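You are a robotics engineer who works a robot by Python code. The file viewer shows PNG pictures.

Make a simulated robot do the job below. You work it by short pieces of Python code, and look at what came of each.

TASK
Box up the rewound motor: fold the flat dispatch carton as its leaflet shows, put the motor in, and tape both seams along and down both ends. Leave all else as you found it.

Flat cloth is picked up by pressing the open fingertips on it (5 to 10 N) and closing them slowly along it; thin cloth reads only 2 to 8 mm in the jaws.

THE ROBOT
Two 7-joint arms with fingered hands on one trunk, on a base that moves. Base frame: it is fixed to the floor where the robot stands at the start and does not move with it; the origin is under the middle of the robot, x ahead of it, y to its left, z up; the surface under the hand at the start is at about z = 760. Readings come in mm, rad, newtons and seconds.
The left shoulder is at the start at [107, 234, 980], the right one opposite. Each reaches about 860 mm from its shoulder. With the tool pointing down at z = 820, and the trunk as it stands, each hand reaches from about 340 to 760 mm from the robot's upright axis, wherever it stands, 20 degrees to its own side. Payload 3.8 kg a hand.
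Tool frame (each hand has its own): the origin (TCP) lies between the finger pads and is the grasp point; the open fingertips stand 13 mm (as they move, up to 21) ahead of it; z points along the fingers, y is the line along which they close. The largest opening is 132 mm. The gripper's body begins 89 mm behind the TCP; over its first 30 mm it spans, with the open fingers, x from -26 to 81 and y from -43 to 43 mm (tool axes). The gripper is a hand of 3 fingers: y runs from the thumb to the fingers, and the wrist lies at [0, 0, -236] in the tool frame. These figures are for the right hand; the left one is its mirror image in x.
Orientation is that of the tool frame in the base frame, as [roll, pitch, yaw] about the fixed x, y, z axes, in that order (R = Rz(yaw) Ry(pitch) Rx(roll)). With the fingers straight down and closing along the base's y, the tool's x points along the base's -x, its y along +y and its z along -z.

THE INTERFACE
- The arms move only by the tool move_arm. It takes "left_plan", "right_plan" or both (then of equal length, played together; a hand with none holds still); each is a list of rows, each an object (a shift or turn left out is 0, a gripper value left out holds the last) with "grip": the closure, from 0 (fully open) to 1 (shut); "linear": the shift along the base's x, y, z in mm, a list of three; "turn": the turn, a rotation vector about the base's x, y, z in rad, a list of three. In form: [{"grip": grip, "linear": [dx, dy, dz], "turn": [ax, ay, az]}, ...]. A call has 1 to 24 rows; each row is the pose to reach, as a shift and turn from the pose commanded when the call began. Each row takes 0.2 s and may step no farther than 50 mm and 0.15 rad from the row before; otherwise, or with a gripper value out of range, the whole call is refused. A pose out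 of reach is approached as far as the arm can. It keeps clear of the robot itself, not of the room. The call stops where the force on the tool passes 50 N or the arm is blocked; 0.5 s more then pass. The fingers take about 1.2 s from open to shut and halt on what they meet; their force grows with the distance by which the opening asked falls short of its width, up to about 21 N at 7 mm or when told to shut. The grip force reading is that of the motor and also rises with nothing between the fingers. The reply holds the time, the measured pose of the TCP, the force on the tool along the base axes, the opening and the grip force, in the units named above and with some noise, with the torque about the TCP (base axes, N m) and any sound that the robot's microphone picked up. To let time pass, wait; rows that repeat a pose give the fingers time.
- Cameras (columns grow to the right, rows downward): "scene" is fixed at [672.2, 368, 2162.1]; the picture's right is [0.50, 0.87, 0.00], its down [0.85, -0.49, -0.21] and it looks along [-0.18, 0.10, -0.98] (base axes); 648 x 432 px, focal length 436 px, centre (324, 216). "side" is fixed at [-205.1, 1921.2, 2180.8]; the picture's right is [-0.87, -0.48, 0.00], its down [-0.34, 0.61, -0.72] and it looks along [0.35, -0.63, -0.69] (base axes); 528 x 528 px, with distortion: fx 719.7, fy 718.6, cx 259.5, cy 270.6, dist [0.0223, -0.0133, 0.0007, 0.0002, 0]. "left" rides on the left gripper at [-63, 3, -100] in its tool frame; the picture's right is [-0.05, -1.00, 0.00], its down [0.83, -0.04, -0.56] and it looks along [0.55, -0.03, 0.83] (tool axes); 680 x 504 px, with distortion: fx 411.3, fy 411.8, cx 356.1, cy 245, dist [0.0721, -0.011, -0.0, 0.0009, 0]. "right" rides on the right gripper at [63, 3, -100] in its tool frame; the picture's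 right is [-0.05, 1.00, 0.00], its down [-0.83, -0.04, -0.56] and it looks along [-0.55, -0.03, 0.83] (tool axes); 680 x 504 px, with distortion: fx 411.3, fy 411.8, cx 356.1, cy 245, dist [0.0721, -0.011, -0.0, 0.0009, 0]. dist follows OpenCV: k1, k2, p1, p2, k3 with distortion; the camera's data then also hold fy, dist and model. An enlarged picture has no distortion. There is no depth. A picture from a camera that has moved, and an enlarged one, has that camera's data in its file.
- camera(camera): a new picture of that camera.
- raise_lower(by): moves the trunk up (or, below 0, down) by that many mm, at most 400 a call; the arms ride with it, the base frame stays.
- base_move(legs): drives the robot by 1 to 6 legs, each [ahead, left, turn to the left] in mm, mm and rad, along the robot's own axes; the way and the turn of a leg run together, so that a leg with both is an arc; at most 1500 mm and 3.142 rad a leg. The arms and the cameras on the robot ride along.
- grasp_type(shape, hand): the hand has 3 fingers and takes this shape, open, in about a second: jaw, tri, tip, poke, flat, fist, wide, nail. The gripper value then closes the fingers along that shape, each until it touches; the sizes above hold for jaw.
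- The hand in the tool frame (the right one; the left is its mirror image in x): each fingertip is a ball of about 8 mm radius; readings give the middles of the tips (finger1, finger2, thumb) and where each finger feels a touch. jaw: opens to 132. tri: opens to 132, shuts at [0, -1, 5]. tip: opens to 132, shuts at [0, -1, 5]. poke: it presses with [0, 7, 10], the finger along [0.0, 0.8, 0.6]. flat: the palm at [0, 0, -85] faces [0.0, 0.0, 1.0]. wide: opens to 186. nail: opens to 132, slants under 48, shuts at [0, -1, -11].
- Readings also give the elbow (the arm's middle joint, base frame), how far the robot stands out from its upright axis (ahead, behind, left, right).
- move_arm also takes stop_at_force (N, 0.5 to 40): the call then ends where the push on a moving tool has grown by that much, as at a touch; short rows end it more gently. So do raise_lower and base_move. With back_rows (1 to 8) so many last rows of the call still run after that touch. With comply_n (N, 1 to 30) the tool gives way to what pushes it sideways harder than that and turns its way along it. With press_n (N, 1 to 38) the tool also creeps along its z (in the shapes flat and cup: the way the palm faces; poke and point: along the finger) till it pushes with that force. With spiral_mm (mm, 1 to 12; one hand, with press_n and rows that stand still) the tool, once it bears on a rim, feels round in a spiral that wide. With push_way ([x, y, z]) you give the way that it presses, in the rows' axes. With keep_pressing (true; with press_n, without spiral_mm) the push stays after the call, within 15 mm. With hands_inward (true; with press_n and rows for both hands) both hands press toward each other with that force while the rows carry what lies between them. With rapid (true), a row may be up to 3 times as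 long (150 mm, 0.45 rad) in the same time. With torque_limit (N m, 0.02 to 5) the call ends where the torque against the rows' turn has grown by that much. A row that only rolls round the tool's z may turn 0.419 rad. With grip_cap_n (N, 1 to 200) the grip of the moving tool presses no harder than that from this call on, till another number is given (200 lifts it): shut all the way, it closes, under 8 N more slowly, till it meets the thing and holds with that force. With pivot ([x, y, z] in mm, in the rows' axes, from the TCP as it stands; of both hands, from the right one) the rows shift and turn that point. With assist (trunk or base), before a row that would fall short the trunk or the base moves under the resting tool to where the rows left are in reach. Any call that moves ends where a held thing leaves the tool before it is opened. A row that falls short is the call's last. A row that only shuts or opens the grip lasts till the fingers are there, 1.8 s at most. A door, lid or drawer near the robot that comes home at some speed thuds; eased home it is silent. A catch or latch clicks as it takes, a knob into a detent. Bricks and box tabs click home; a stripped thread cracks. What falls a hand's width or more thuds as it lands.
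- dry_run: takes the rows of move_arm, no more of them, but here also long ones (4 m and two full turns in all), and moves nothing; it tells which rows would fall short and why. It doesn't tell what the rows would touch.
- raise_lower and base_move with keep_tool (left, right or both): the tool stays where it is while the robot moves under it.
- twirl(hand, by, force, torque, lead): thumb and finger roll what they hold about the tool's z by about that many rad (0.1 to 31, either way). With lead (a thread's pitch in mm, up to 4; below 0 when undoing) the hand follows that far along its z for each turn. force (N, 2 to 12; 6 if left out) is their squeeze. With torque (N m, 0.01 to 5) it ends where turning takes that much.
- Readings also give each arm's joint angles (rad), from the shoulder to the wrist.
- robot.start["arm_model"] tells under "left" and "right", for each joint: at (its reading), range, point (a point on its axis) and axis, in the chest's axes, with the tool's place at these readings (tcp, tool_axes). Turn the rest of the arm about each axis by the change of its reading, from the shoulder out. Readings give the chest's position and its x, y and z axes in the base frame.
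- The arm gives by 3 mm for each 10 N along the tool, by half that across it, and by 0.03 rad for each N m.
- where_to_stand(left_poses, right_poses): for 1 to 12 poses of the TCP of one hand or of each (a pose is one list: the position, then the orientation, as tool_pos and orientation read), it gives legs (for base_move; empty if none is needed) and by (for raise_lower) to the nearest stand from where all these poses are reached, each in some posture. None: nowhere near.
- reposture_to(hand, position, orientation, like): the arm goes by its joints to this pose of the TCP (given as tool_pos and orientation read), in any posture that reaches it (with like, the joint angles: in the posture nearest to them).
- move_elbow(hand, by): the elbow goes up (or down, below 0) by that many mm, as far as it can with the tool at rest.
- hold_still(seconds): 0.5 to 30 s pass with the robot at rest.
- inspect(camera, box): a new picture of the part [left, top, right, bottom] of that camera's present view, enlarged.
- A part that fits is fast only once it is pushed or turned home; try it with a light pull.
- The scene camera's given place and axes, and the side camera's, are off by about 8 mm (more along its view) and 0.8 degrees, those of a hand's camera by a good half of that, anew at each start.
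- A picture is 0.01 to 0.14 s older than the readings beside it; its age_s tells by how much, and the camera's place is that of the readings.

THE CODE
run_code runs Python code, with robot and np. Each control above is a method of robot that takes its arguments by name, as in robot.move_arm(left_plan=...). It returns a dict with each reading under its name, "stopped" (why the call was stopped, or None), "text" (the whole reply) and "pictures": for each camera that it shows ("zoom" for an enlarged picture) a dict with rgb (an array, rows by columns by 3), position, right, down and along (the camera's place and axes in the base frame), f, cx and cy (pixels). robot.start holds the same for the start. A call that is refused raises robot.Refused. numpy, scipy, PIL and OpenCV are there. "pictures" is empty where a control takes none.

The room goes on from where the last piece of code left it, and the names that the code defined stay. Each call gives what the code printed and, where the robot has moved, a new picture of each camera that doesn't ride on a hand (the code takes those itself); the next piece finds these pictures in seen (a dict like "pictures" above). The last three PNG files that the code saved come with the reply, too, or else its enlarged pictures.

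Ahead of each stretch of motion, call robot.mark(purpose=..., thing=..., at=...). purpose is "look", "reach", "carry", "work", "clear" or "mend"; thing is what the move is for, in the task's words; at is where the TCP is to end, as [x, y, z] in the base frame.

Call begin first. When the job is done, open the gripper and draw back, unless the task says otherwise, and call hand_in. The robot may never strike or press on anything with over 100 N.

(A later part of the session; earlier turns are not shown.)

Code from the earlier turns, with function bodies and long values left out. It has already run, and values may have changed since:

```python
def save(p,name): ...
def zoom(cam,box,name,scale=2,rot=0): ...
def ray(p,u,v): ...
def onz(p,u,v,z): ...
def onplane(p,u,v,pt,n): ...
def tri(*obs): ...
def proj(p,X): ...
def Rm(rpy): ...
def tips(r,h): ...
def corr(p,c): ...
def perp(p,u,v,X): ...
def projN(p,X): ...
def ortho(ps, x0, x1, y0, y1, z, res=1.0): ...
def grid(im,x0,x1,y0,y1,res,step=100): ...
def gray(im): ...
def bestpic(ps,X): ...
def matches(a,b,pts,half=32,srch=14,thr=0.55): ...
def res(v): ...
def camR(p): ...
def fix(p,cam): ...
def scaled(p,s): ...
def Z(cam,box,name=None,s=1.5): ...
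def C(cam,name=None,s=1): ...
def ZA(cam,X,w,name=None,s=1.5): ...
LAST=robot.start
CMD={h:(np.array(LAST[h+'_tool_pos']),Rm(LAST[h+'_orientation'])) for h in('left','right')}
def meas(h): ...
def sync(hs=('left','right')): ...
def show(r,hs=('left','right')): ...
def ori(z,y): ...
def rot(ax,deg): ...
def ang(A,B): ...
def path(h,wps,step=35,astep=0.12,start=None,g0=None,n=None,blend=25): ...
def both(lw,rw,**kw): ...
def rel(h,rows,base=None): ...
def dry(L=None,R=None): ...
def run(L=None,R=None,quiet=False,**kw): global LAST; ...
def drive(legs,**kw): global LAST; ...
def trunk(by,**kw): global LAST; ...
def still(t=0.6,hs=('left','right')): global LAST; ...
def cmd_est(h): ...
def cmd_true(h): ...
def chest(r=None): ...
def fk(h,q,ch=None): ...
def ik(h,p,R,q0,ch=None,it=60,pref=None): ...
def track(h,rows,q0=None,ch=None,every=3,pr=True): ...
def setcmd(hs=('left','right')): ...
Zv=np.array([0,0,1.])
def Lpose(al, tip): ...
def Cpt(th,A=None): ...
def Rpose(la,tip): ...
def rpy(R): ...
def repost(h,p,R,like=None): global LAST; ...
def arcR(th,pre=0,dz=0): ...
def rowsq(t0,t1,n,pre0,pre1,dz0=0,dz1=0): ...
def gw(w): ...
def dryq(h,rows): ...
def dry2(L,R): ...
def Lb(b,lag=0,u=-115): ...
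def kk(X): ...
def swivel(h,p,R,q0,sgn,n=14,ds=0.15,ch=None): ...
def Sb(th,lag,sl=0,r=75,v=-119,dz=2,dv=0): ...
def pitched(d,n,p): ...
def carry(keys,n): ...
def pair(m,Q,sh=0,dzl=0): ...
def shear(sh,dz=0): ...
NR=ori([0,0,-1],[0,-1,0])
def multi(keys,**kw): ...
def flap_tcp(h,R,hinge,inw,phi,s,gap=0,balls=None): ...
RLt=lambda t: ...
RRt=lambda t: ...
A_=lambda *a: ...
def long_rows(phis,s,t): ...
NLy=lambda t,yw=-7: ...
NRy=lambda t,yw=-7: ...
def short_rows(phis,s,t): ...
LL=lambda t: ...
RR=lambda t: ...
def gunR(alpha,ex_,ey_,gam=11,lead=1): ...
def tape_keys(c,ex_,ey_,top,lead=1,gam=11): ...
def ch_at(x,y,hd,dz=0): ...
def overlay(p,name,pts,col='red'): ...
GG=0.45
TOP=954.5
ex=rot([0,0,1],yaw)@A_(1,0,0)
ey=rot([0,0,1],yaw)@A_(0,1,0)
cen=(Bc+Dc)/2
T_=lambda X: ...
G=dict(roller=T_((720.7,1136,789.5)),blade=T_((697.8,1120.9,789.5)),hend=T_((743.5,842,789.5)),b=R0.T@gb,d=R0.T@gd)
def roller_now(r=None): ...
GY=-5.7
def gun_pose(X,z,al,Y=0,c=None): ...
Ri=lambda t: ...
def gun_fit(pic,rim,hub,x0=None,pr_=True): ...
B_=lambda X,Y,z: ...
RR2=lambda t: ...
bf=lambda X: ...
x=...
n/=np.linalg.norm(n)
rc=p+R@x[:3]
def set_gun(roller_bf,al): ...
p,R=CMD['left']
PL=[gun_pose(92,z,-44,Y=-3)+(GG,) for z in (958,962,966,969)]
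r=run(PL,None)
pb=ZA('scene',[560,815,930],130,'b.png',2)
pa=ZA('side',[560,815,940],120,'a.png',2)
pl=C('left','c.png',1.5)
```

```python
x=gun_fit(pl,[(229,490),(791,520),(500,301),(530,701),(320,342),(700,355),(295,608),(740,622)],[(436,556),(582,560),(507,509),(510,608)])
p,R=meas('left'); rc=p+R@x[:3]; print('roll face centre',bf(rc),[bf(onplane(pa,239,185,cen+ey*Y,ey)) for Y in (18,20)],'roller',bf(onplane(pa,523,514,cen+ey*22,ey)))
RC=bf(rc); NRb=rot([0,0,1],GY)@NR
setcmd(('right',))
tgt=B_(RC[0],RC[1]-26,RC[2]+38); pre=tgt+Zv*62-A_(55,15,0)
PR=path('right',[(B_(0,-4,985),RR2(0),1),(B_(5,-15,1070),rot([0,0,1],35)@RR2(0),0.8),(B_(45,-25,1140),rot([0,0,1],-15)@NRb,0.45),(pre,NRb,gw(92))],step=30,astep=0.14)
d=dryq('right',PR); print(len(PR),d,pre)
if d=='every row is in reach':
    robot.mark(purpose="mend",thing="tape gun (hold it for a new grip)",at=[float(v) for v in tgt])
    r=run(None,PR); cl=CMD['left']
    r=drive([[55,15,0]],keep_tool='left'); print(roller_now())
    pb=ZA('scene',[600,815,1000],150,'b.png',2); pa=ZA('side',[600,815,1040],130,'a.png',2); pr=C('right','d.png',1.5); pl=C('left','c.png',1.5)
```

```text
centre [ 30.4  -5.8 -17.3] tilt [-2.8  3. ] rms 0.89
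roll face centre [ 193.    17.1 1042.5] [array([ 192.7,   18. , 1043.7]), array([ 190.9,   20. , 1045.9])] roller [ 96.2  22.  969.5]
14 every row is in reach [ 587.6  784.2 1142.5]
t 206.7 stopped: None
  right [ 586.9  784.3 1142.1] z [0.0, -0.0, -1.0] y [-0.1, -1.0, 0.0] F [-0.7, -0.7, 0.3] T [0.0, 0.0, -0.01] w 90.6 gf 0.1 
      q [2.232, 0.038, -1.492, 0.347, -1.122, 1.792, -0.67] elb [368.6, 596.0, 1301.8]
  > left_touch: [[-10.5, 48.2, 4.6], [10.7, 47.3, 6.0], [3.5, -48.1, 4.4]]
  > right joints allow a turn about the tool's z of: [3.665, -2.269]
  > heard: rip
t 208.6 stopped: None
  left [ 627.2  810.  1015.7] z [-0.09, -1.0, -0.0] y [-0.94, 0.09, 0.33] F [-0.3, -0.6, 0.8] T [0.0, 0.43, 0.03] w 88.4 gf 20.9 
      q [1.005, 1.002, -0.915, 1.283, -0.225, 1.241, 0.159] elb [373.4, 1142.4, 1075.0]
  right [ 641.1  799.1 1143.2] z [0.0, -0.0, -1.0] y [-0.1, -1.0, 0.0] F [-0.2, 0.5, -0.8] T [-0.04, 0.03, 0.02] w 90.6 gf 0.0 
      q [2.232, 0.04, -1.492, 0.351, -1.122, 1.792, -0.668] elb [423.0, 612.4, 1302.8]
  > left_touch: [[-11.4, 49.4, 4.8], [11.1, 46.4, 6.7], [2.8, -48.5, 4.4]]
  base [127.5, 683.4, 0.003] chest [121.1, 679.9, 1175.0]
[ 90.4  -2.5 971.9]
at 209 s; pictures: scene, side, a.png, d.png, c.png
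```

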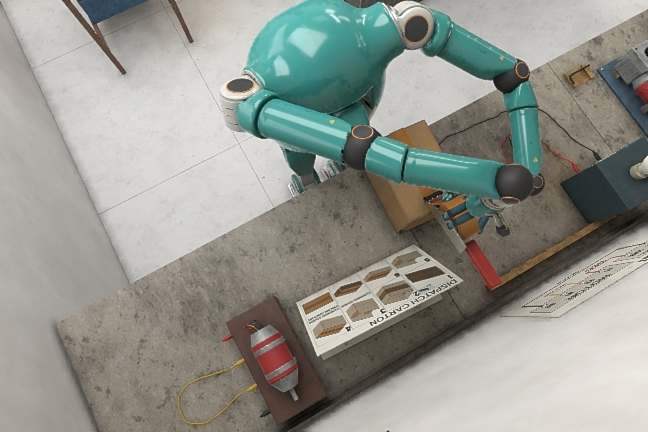

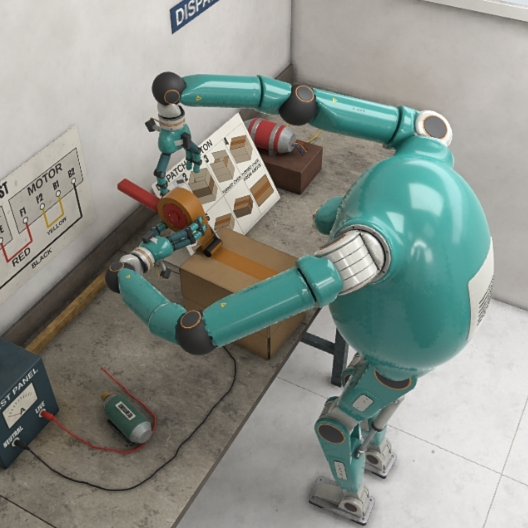

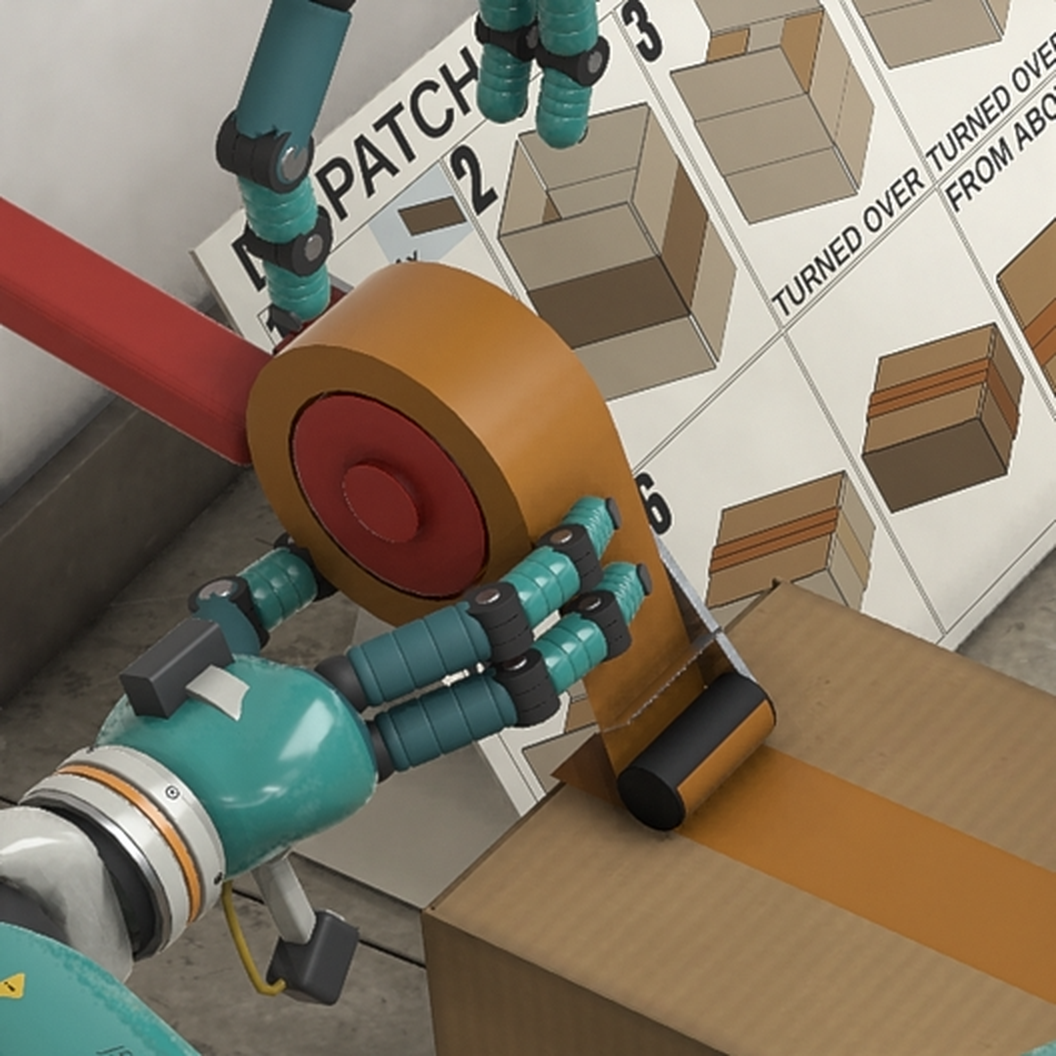

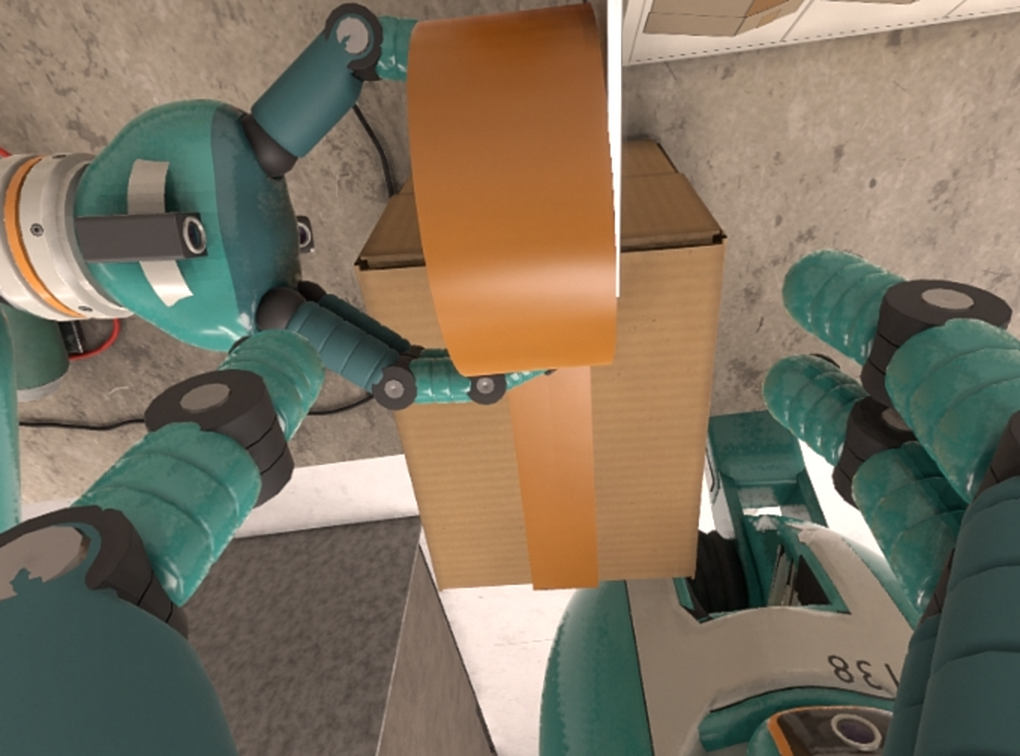

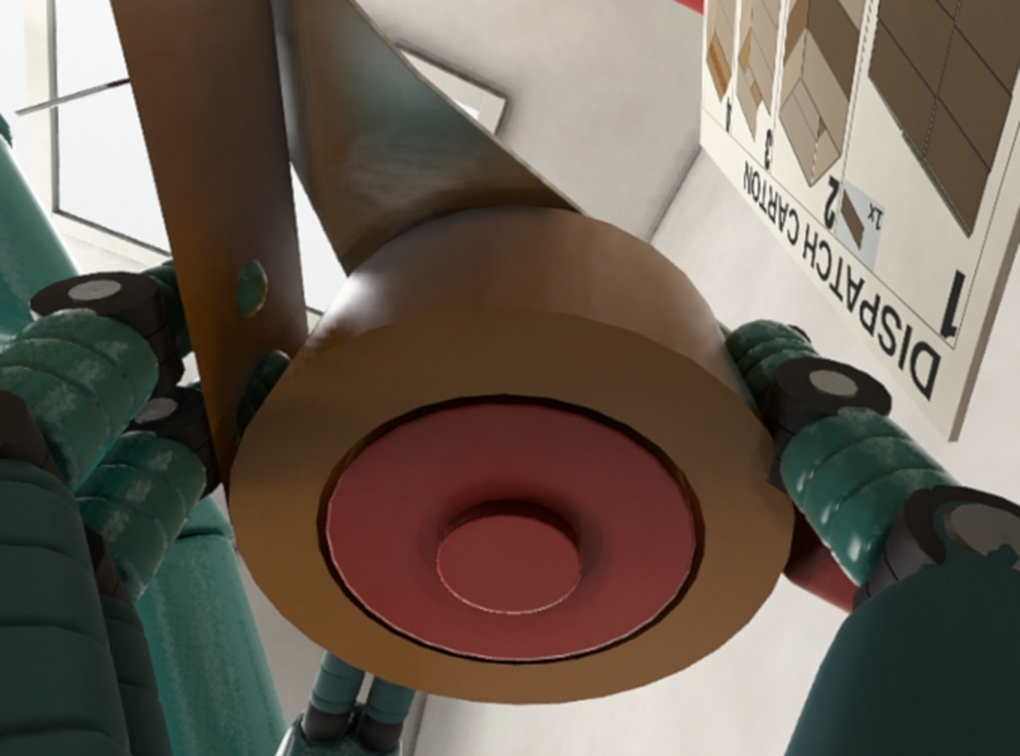

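```python
print('roll edges',bf(onz(pr,447,330,1096)),bf(onz(pr,612,330,1096)),'side',bf(onplane(pa,386,495,cen+ey*18,ey)))
tgt=B_(193,-7,1081)
PR=path('right',[(tgt+Zv*25,NRb,gw(86)),(tgt,NRb,gw(80))],step=16)
print(dryq('right',PR))
r=run(None,PR,quiet=True); print(r['right_force'],r['left_force'],r['stopped'])
if np.linalg.norm(r['right_force'])<3:
    r=run(None,[(tgt,NRb,gw(66)),(tgt,NRb,gw(54)),(tgt,NRb,gw(40)),(tgt,NRb,gw(25)),(tgt,NRb,gw(25))]); show(r,('left',))
pa=ZA('side',[600,815,1040],130,'a.png',2); pr=C('right','d.png',1.5); pl=C('left','c.png',1.5)
```

```text
roll edges [ 174.2   21.  1096. ] [ 170.6  -24.3 1096. ] side [ 194.5   18.  1043. ]
every row is in reach
[-1.0, -0.3, 0.0] [-0.9, -0.5, -4.0] None
t 211.9 stopped: None
  right [ 643.4  800.8 1079.3] z [0.0, -0.0, -1.0] y [-0.1, -1.0, 0.0] F [0.5, 1.1, 0.8] T [0.02, -0.03, 0.02] w 44.9 gf 20.7 
      q [2.133, 0.124, -1.511, 0.62, -1.148, 1.644, -0.538] elb [446.8, 578.6, 1281.8]
  > left_mean force: [0.01, -0.41, -2.53]
  > left_touch: [[-11.2, 48.1, 5.2], [10.9, 47.1, 4.8], [2.8, -48.6, 5.0]]
  > right_mean force: [0.17, 0.29, 0.0]
  > right_touch: [[10.9, 25.1, 5.0], [-12.9, 25.9, 4.5], [-0.2, -24.6, 3.9]]
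  > right joints allow a turn about the tool's z of: [3.665, -2.443]
t 211.9 stopped: None
  left [ 627.3  809.7 1015.8] z [-0.09, -1.0, -0.0] y [-0.94, 0.09, 0.34] F [-0.8, -1.3, -1.5] T [0.08, 0.31, -0.03] w 87.9 gf 21.0 
      q [1.005, 1.002, -0.916, 1.286, -0.223, 1.239, 0.168] elb [374.2, 1142.3, 1075.4]
  > left_mean force: [0.01, -0.41, -2.53]
  > left_touch: [[-11.2, 48.1, 5.2], [10.9, 47.1, 4.8], [2.8, -48.6, 5.0]]
  > right_mean force: [0.17, 0.29, 0.0]
  > right_touch: [[10.9, 25.1, 5.0], [-12.9, 25.9, 4.5], [-0.2, -24.6, 3.9]]
  > right joints allow a turn about the tool's z of: [3.665, -2.443]
at 212 s; pictures: scene, side, a.png, d.png, c.png
```

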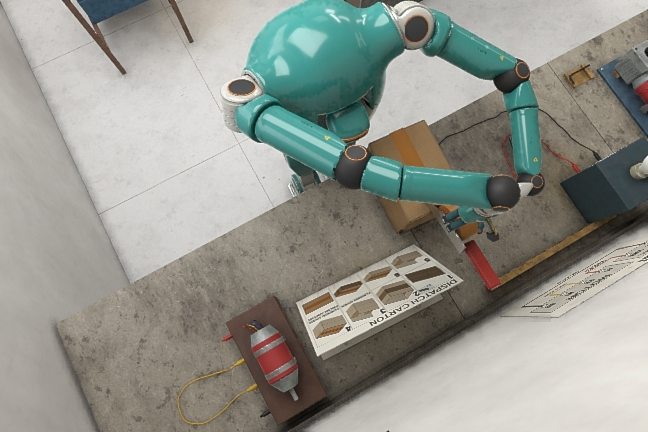

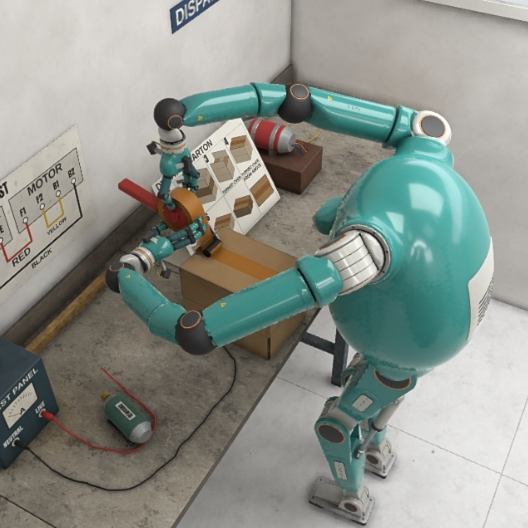

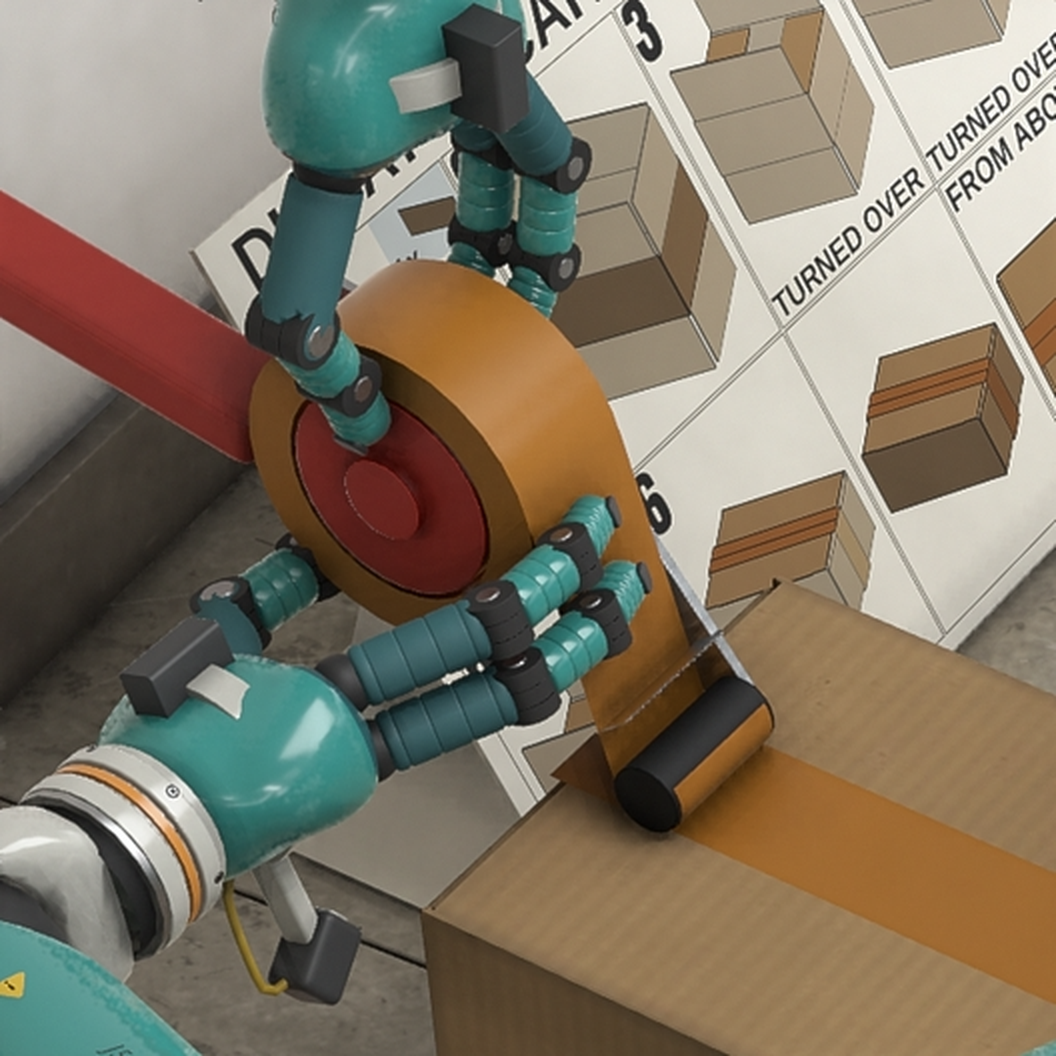

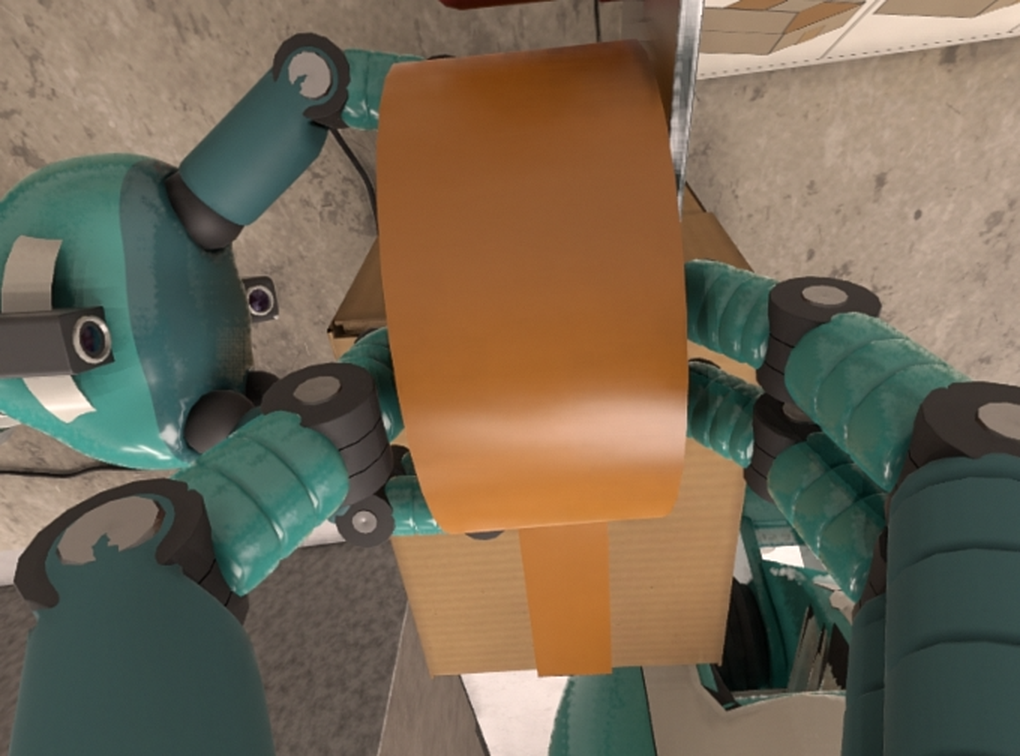

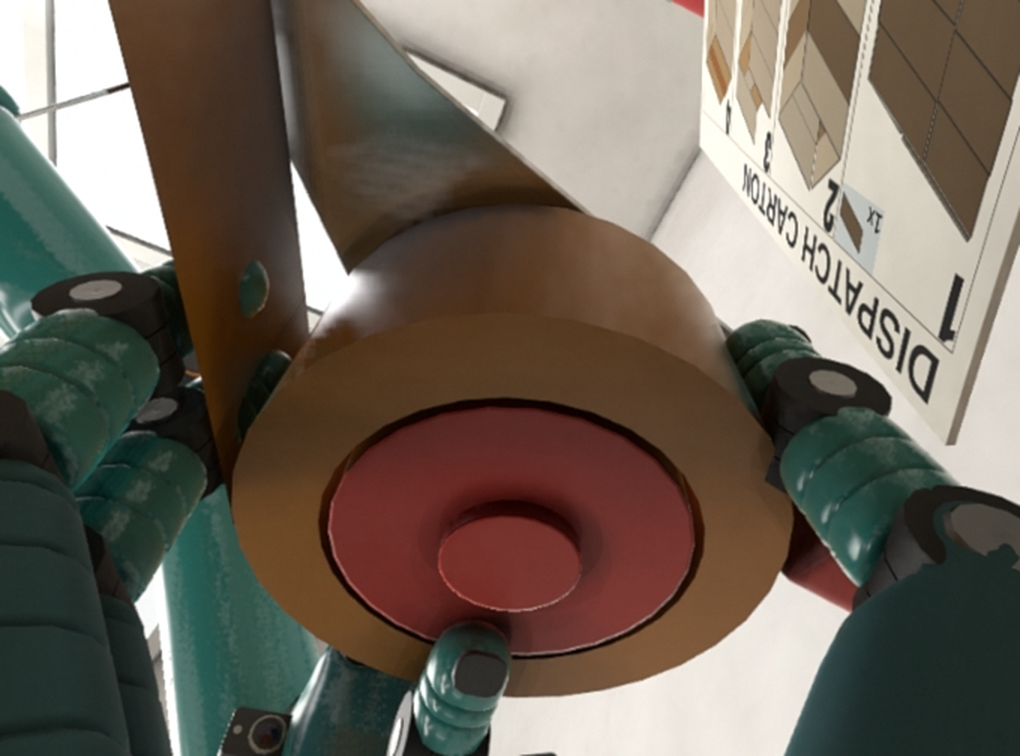

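```python
setcmd(('left',)); p,R=CMD['left']
e_=rot([0,0,1],GY)@A_(1,0,0); n_=rot([0,0,1],GY)@A_(0,1,0)
Rn=ori(-n_,-np.sin(np.radians(53))*e_+np.cos(np.radians(53))*Zv)
pn=B_(193.5,-2,1044)+Rn[:,0]*3
PL=[(p,R,0.25),(p,R,0.12),(p,R,0.0),(p,R,0.0)]+path('left',[(pn,Rn,0)],start=(p,R),g0=0,step=12,astep=0.1)
print(dryq('left',PL))
r=run(PL,None); show(r,('right',))
pa=ZA('side',[600,815,1040],130,'a.png',2); pl=C('left','c.png',1.5)
```

```text
every row is in reach
t 216.1 stopped: None
  left [ 644.8  807.4 1047.2] z [-0.1, -0.99, 0.0] y [-0.8, 0.08, 0.6] F [-0.2, -0.7, 0.5] T [-0.01, 0.02, -0.03] w 131.6 gf 0.1 
      q [1.11, 1.011, -0.979, 1.241, -0.166, 1.255, 0.489] elb [387.4, 1134.4, 1098.9]
  > right_touch: [[11.0, 24.5, 4.3], [-12.4, 25.8, 5.2], [0.1, -25.6, 3.9]]
  > left joints allow a turn about the tool's z of: [4.014, -2.967]
t 216.1 stopped: None
  right [ 644.5  800.9 1077.9] z [-0.0, -0.0, -1.0] y [-0.1, -1.0, 0.0] F [0.0, -0.2, 0.5] T [0.02, 0.02, 0.03] w 44.9 gf 21.1 
      q [2.131, 0.124, -1.511, 0.621, -1.148, 1.642, -0.538] elb [448.8, 578.9, 1283.1]
  > right_touch: [[11.0, 24.5, 4.3], [-12.4, 25.8, 5.2], [0.1, -25.6, 3.9]]
  > left joints allow a turn about the tool's z of: [4.014, -2.967]
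at 216 s; pictures: scene, side, a.png, c.png
```

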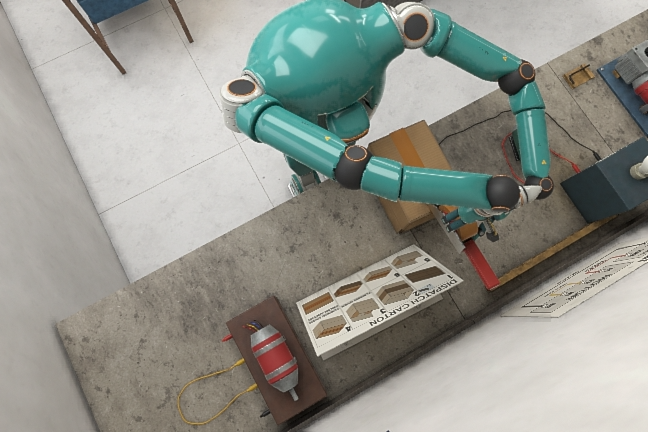

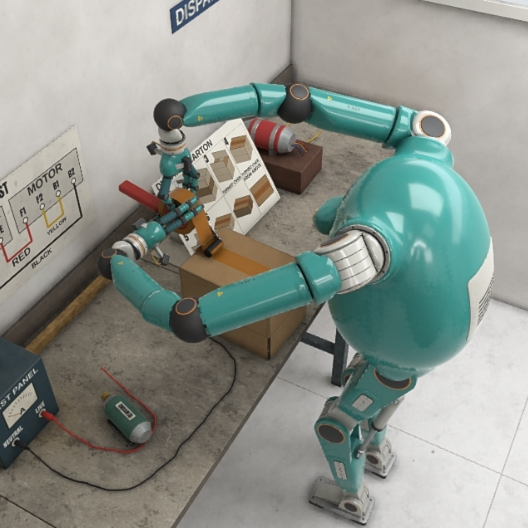

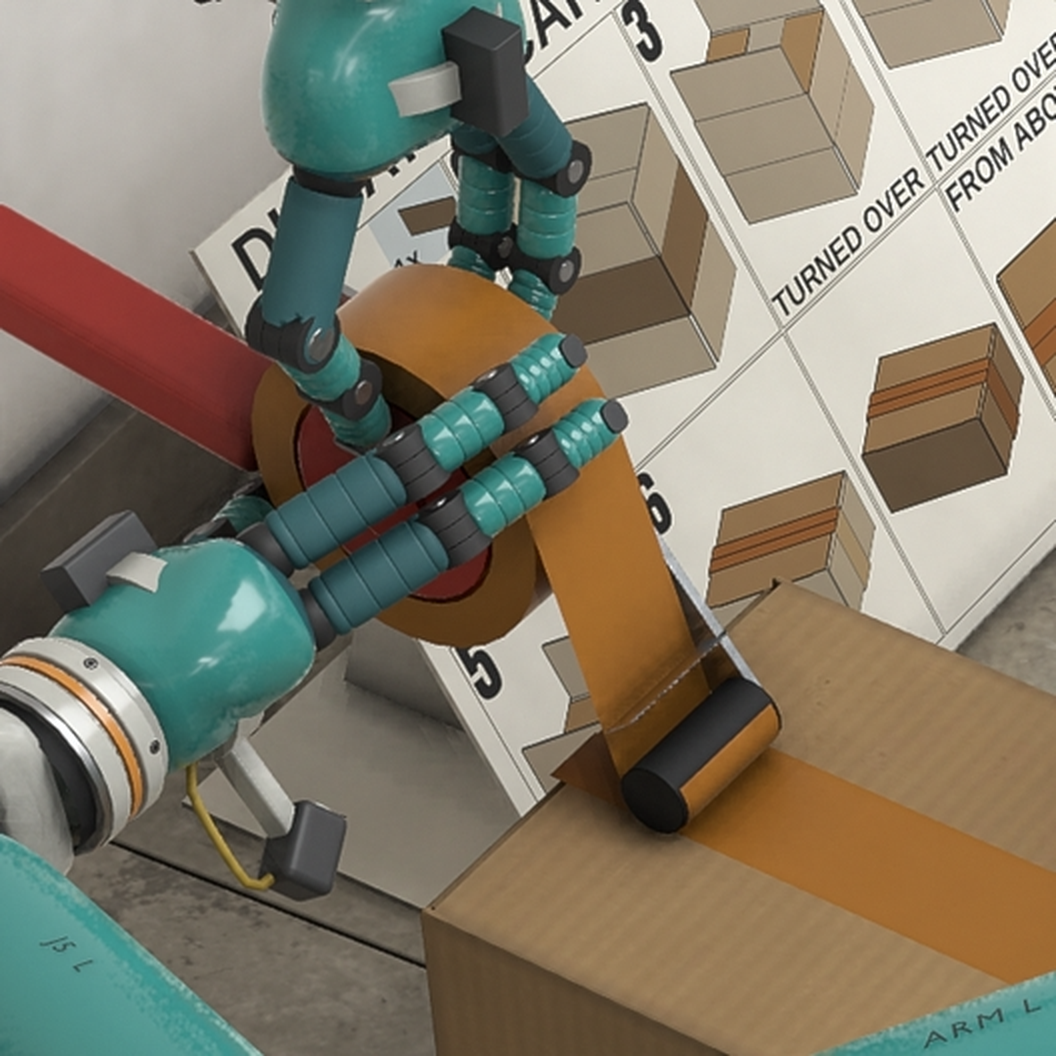

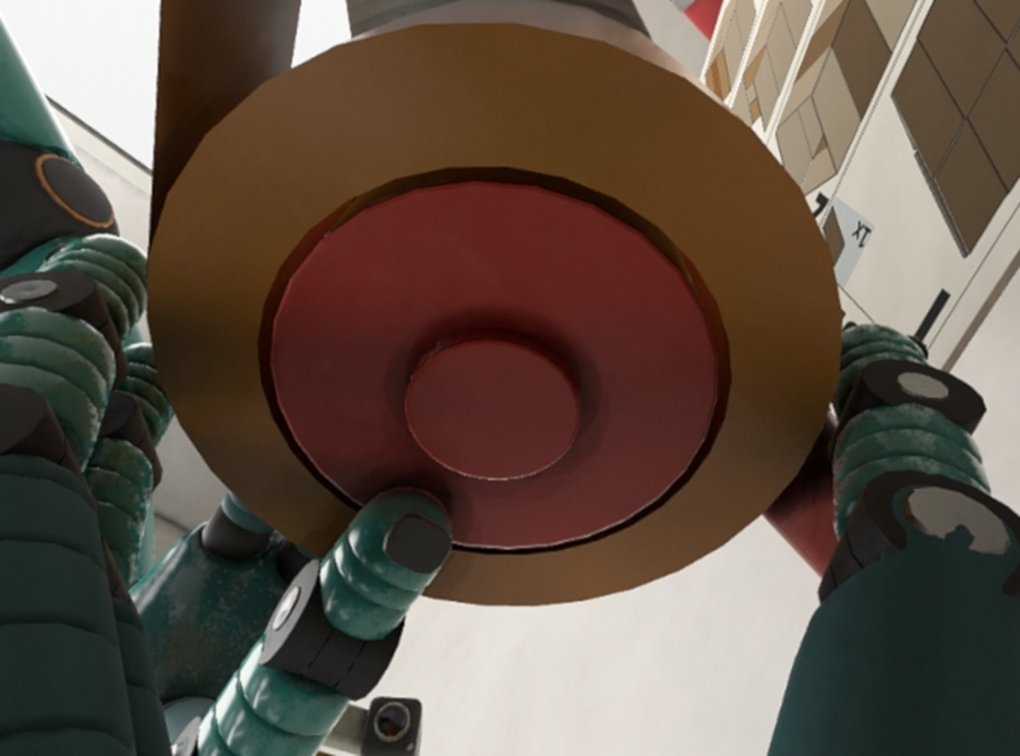

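```python
x=gun_fit(pl,[(148,300),(843,340),(495,23),(510,605),(290,68),(765,145),(225,487),(770,510)],[(406,403),(580,410),(493,338),(495,480)])
p,R=meas('left'); off=x[:3]-A_(-1.6-1.5,-1.2,-17); print(off)
pn2=p+R@A_(off[0],off[1],0)
r=run([(pn2,Rn,0.05),(pn2,Rn,0.14),(pn2,Rn,0.22),(pn2,Rn,0.32),(pn2,Rn,GG),(pn2,Rn,GG)],None); show(r,('right',))
pl=C('left','c.png',1.5)
```

```text
centre [ -7.4  -2.  -18.4] tilt [-2.   2.1] rms 0.71
[-4.3 -0.8 -1.4]
t 218.4 stopped: None
  left [ 642.4  807.4 1044.3] z [-0.1, -0.99, 0.0] y [-0.8, 0.08, 0.6] F [0.0, -1.8, -0.1] T [-0.03, -0.02, -0.01] w 100.7 gf 20.8 
      q [1.101, 1.014, -0.979, 1.248, -0.166, 1.255, 0.483] elb [386.3, 1135.8, 1095.6]
  > left_mean force: [0.28, -0.5, -0.16]
  > left_touch: [[-10.9, 51.9, 6.3], [10.0, 52.3, 5.8], [-0.8, -53.1, 5.1]]
  > right_mean force: [-0.63, 0.42, 0.17]
  > right_touch: [[11.5, 24.8, 5.2], [-12.4, 25.6, 5.2], [0.0, -25.2, 4.4]]
  > left joints allow a turn about the tool's z of: [4.014, -2.967]
t 218.4 stopped: None
  right [ 644.4  801.3 1078. ] z [-0.0, -0.0, -1.0] y [-0.1, -1.0, 0.0] F [0.3, 0.3, 0.8] T [0.06, 0.04, 0.03] w 44.9 gf 21.0 
      q [2.131, 0.124, -1.511, 0.621, -1.148, 1.642, -0.538] elb [448.8, 578.9, 1283.1]
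  > left_mean force: [0.28, -0.5, -0.16]
  > left_touch: [[-10.9, 51.9, 6.3], [10.0, 52.3, 5.8], [-0.8, -53.1, 5.1]]
  > right_mean force: [-0.63, 0.42, 0.17]
  > right_touch: [[11.5, 24.8, 5.2], [-12.4, 25.6, 5.2], [0.0, -25.2, 4.4]]
  > left joints allow a turn about the tool's z of: [4.014, -2.967]
at 218 s; pictures: scene, side, c.png
```

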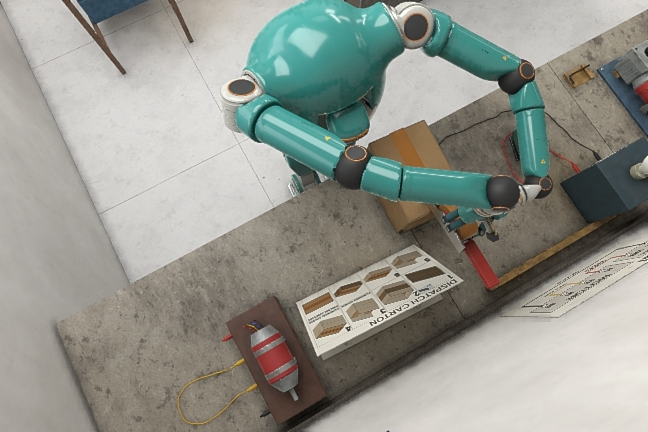

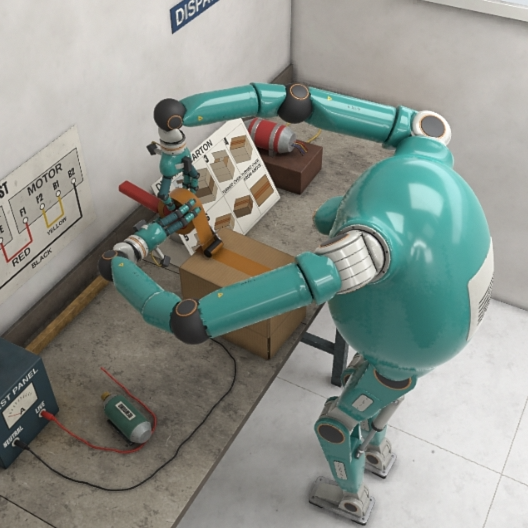

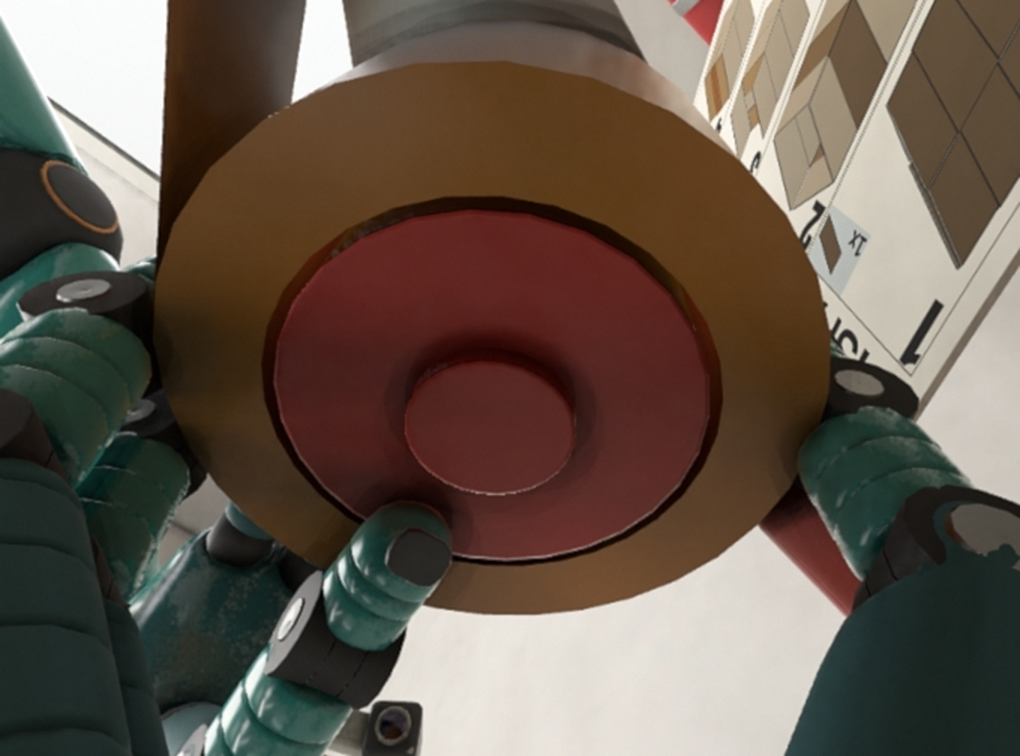

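```python
p=CMD['right'][0]
PR=[(p,NRb,gw(45)),(p,NRb,gw(65)),(p,NRb,gw(82))]+path('right',[(p+A_(-4,0,55),NRb,gw(82)),(B_(110,-22,1140),rot([0,0,1],-20)@NRb,0.55),(B_(15,-12,1070),rot([0,0,1],25)@RR2(0),0.9),(B_(2,-3,990),RR2(0),1),(B_(2,-3,970),RR2(0),1)],start=(p,NRb),g0=gw(82),step=30,astep=0.14)+[(B_(2,-3,962),RR2(0),1.)]
d=dryq('right',PR); print(len(PR),d)
if d=='every row is in reach':
    robot.mark(purpose="work",thing="carton (hold it on the seam)",at=[float(x) for x in PR[-1][0]])
    r=run(None,PR,quiet=True)
    p=CMD['right'][0]; r=run(None,[(p,RR2(0),1.)]*3,press_n=15,push_way=[0,0,-1],keep_pressing=True); show(r,('left',))
    pb=ZA('scene',[560,815,960],130,'b.png',2); pa=ZA('side',[580,815,990],120,'a.png',2); pl=C('left','c.png',1.5)
```

```text
18 every row is in reach
t 224.4 stopped: None
  right [451.9 820.8 966. ] z [-0.0, 0.01, -1.0] y [-1.0, 0.08, 0.0] F [-2.7, -0.1, 15.7] T [-0.14, 0.02, -0.06] w 0.2 gf 20.4 
      q [2.285, 0.248, -1.78, 1.616, -1.025, 1.038, 1.681] elb [436.4, 553.0, 1339.6]
  > left_mean force: [0.0, -0.19, -0.24]
  > left_touch: [[-11.4, 52.0, 6.4], [9.9, 52.1, 5.4], [-0.5, -53.5, 4.0]]
  > right_mean force: [-2.38, -0.83, 14.81]
  > right_still pressing with: 15
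  > right joints allow a turn about the tool's z of: [2.443, -4.712]
t 224.4 stopped: None
  left [ 641.4  807.7 1042.9] z [-0.1, -0.99, -0.0] y [-0.8, 0.08, 0.6] F [-0.7, 0.5, -0.3] T [0.02, 0.05, 0.0] w 100.6 gf 20.4 
      q [1.1, 1.009, -0.983, 1.239, -0.168, 1.258, 0.482] elb [387.0, 1134.2, 1096.6]
  > left_mean force: [0.0, -0.19, -0.24]
  > left_touch: [[-11.4, 52.0, 6.4], [9.9, 52.1, 5.4], [-0.5, -53.5, 4.0]]
  > right_mean force: [-2.38, -0.83, 14.81]
  > right_still pressing with: 15
  > right joints allow a turn about the tool's z of: [2.443, -4.712]
at 224 s; pictures: scene, side, b.png, a.png, c.png
```

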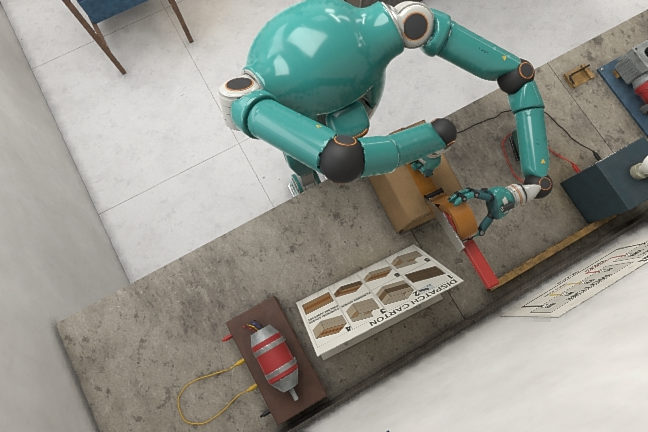

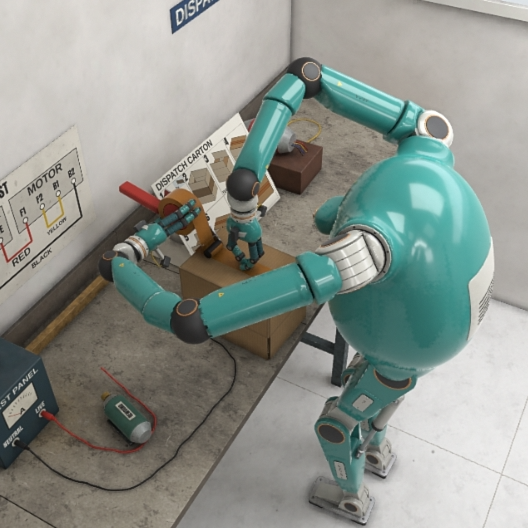

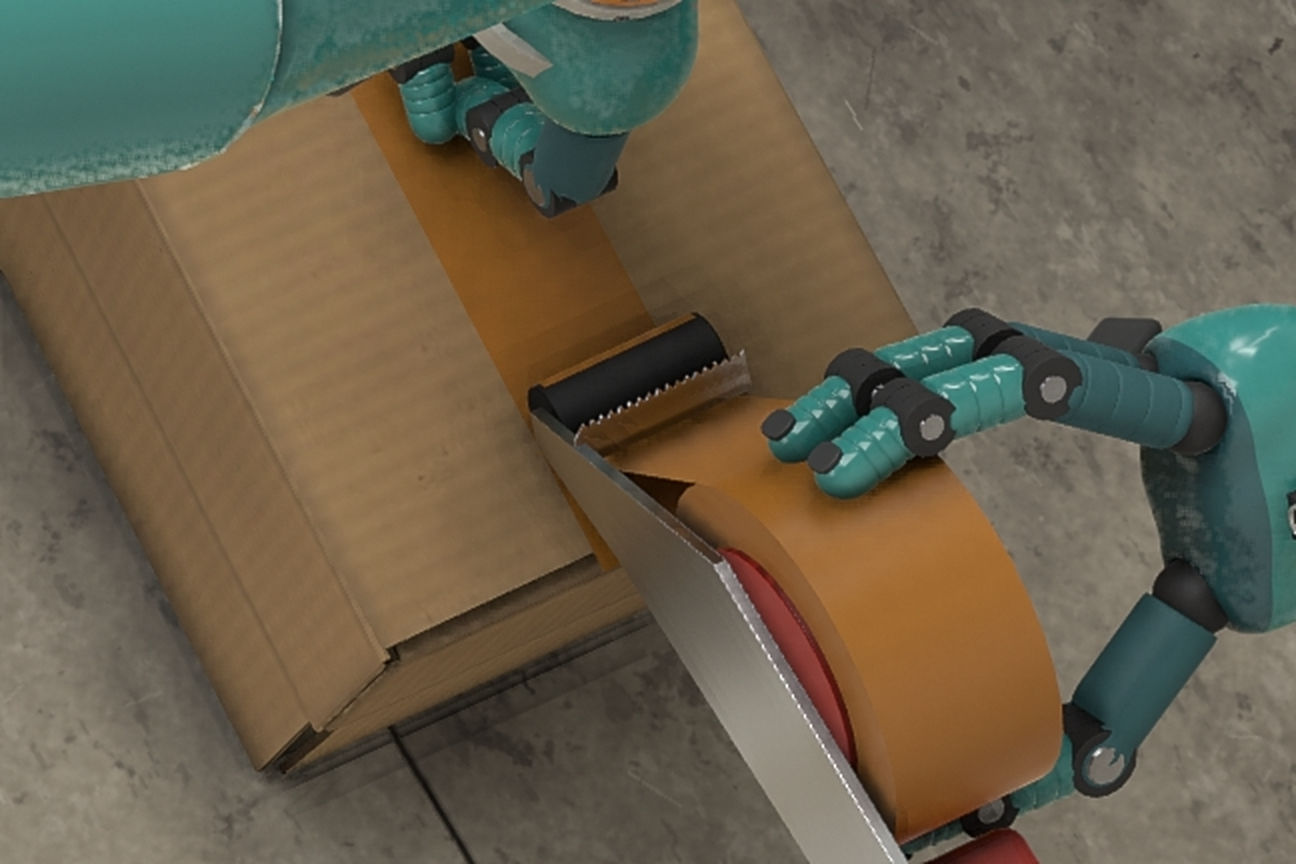

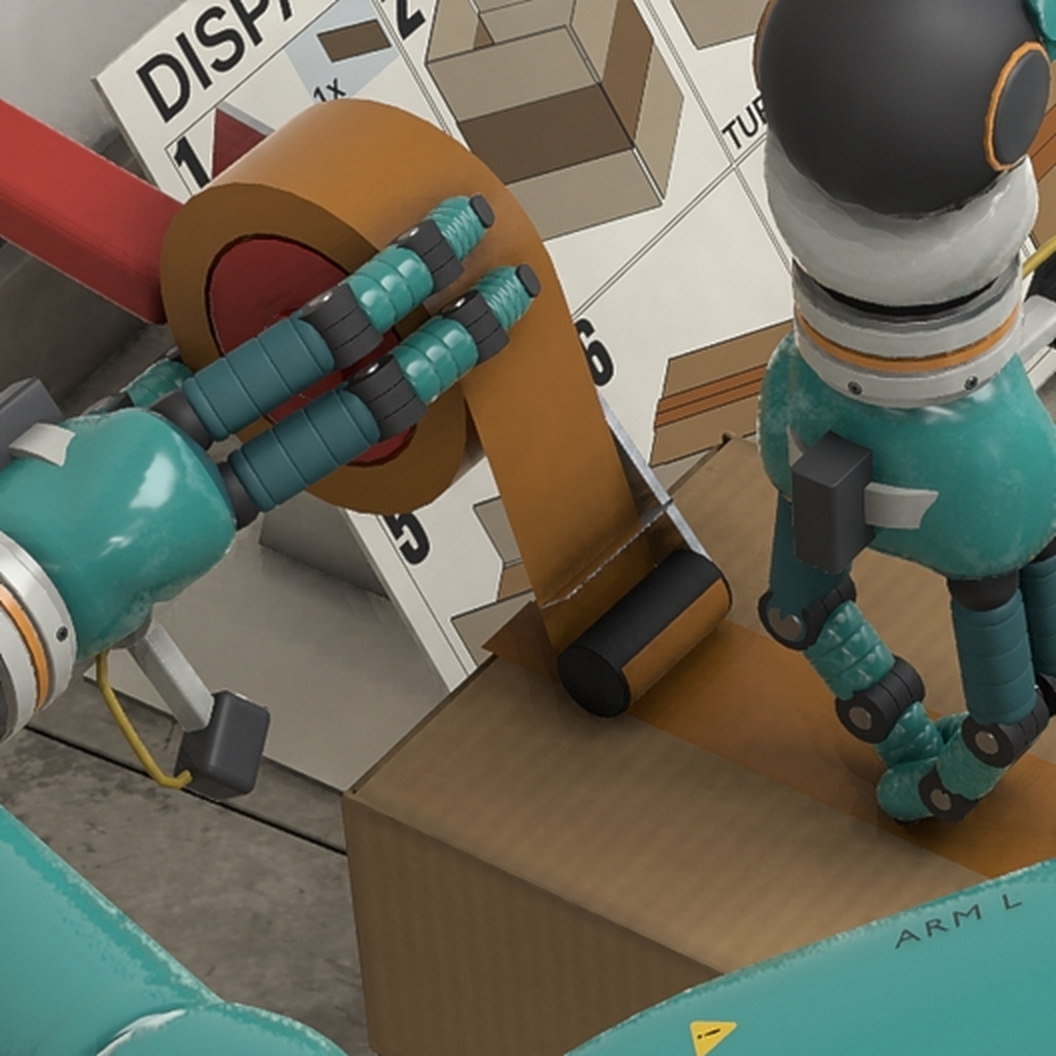

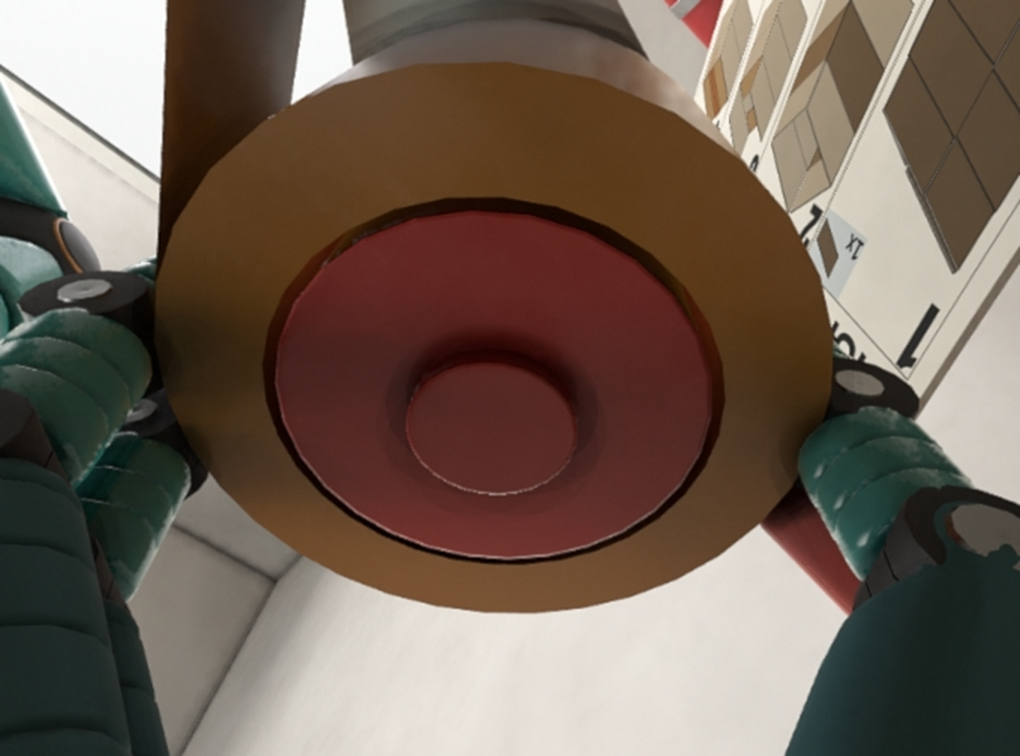

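```python
x=gun_fit(pl,[(156,315),(833,355),(490,62),(515,613),(275,115),(742,160),(240,510),(762,523)],[(406,425),(578,429),(490,361),(492,495)])
p,R=meas('left'); rc=bf(p+R@x[:3]); print('roll face',rc)
bl=bf(tri((pa,668,502),(pb,578,432))[0]); br=bf(tri((pa,545,606),(pb,745,349))[0]); print('blade',bl,br)
print('roller face',[bf(onplane(pa,594,680,cen+ey*Y,ey)) for Y in (21,23,25)], 'scene',bf(onz(pb,541,404,967)),bf(onz(pb,708,334,967)))
print('tape end',bf(onz(pb,603,571,TOP)),bf(onz(pa,484,648,TOP)),'corner',bf(onz(pb,391,662,952)),bf(onz(pa,343,795,952)))
```

```text
centre [ -2.5  -2.4 -19.5] tilt [-1.4  2.1] rms 0.71
roll face [ 192.1   18.9 1039.4]
blade [104.5 -29.2 991.7] [104.6  25.7 993. ]
roller face [array([ 96.9,  21. , 965.4]), array([ 95.2,  23. , 967.8]), array([ 93.6,  25. , 970.1])] scene [ 88.8 -26.9 967. ] [ 90.3  26.5 967. ]
tape end [138.3 -29.3 954.5] [139.   18.  954.5] corner [136.5 -96.2 952. ] [137.1  86.4 952. ]
at 224 s; pictures: none, as the robot has not moved
```

```python
set_gun((93.5,-1.5,966.5),-43)
setcmd(('left',))
PL=[gun_pose(*k,Y=Y)+(GG,) for *k,Y in [(98,970,-43,-2),(118,971,-42,-3),(140,971,-41,-4),(154,968,-40,-5),(158,958,-40,-5),(156,950,-40,-5)]]
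print(dryq('left',PL+[gun_pose(143,950,-40,Y=-5)+(GG,),gun_pose(143,898,-40,Y=-5)+(GG,),gun_pose(147,898,5,Y=-5)+(GG,)]))
robot.mark(purpose="work",thing="tape on the bottom seam (down the far end)",at=[float(x) for x in gun_pose(149,TOP-55,-40)[0]])
r=run(PL,None); print(roller_now())
pb=ZA('scene',[580,815,940],110,'b.png',2); pa=ZA('side',[600,815,970],110,'a.png',2)
```

```text
{'roller': array([-119.7,   32.1,    3.4]), 'blade': array([-92.6,  41.3,   3.4]), 'hend': array([ 137. , -132.3,    4.9]), 'b': array([ 1. , -0.1, -0. ]), 'd': array([0.1, 1. , 0. ])}
every row is in reach
t 226.8 stopped: None
  left [ 700.4  799.9 1031.4] z [-0.1, -0.99, -0.0] y [-0.83, 0.08, 0.56] F [-0.5, -0.1, -4.0] T [0.05, 0.07, -0.01] w 99.5 gf 21.0 
      q [1.232, 0.784, -1.002, 0.787, -0.222, 1.468, 0.417] elb [433.1, 1069.5, 1090.3]
  > left_touch: [[-11.1, 51.6, 6.5], [10.7, 51.9, 5.3], [-1.1, -52.5, 5.3]]
  > right_still pressing with: 15
  > left joints allow a turn about the tool's z of: [3.665, -2.793]
[157.4  -4.7 949.6]
at 227 s; pictures: scene, side, b.png, a.png
```

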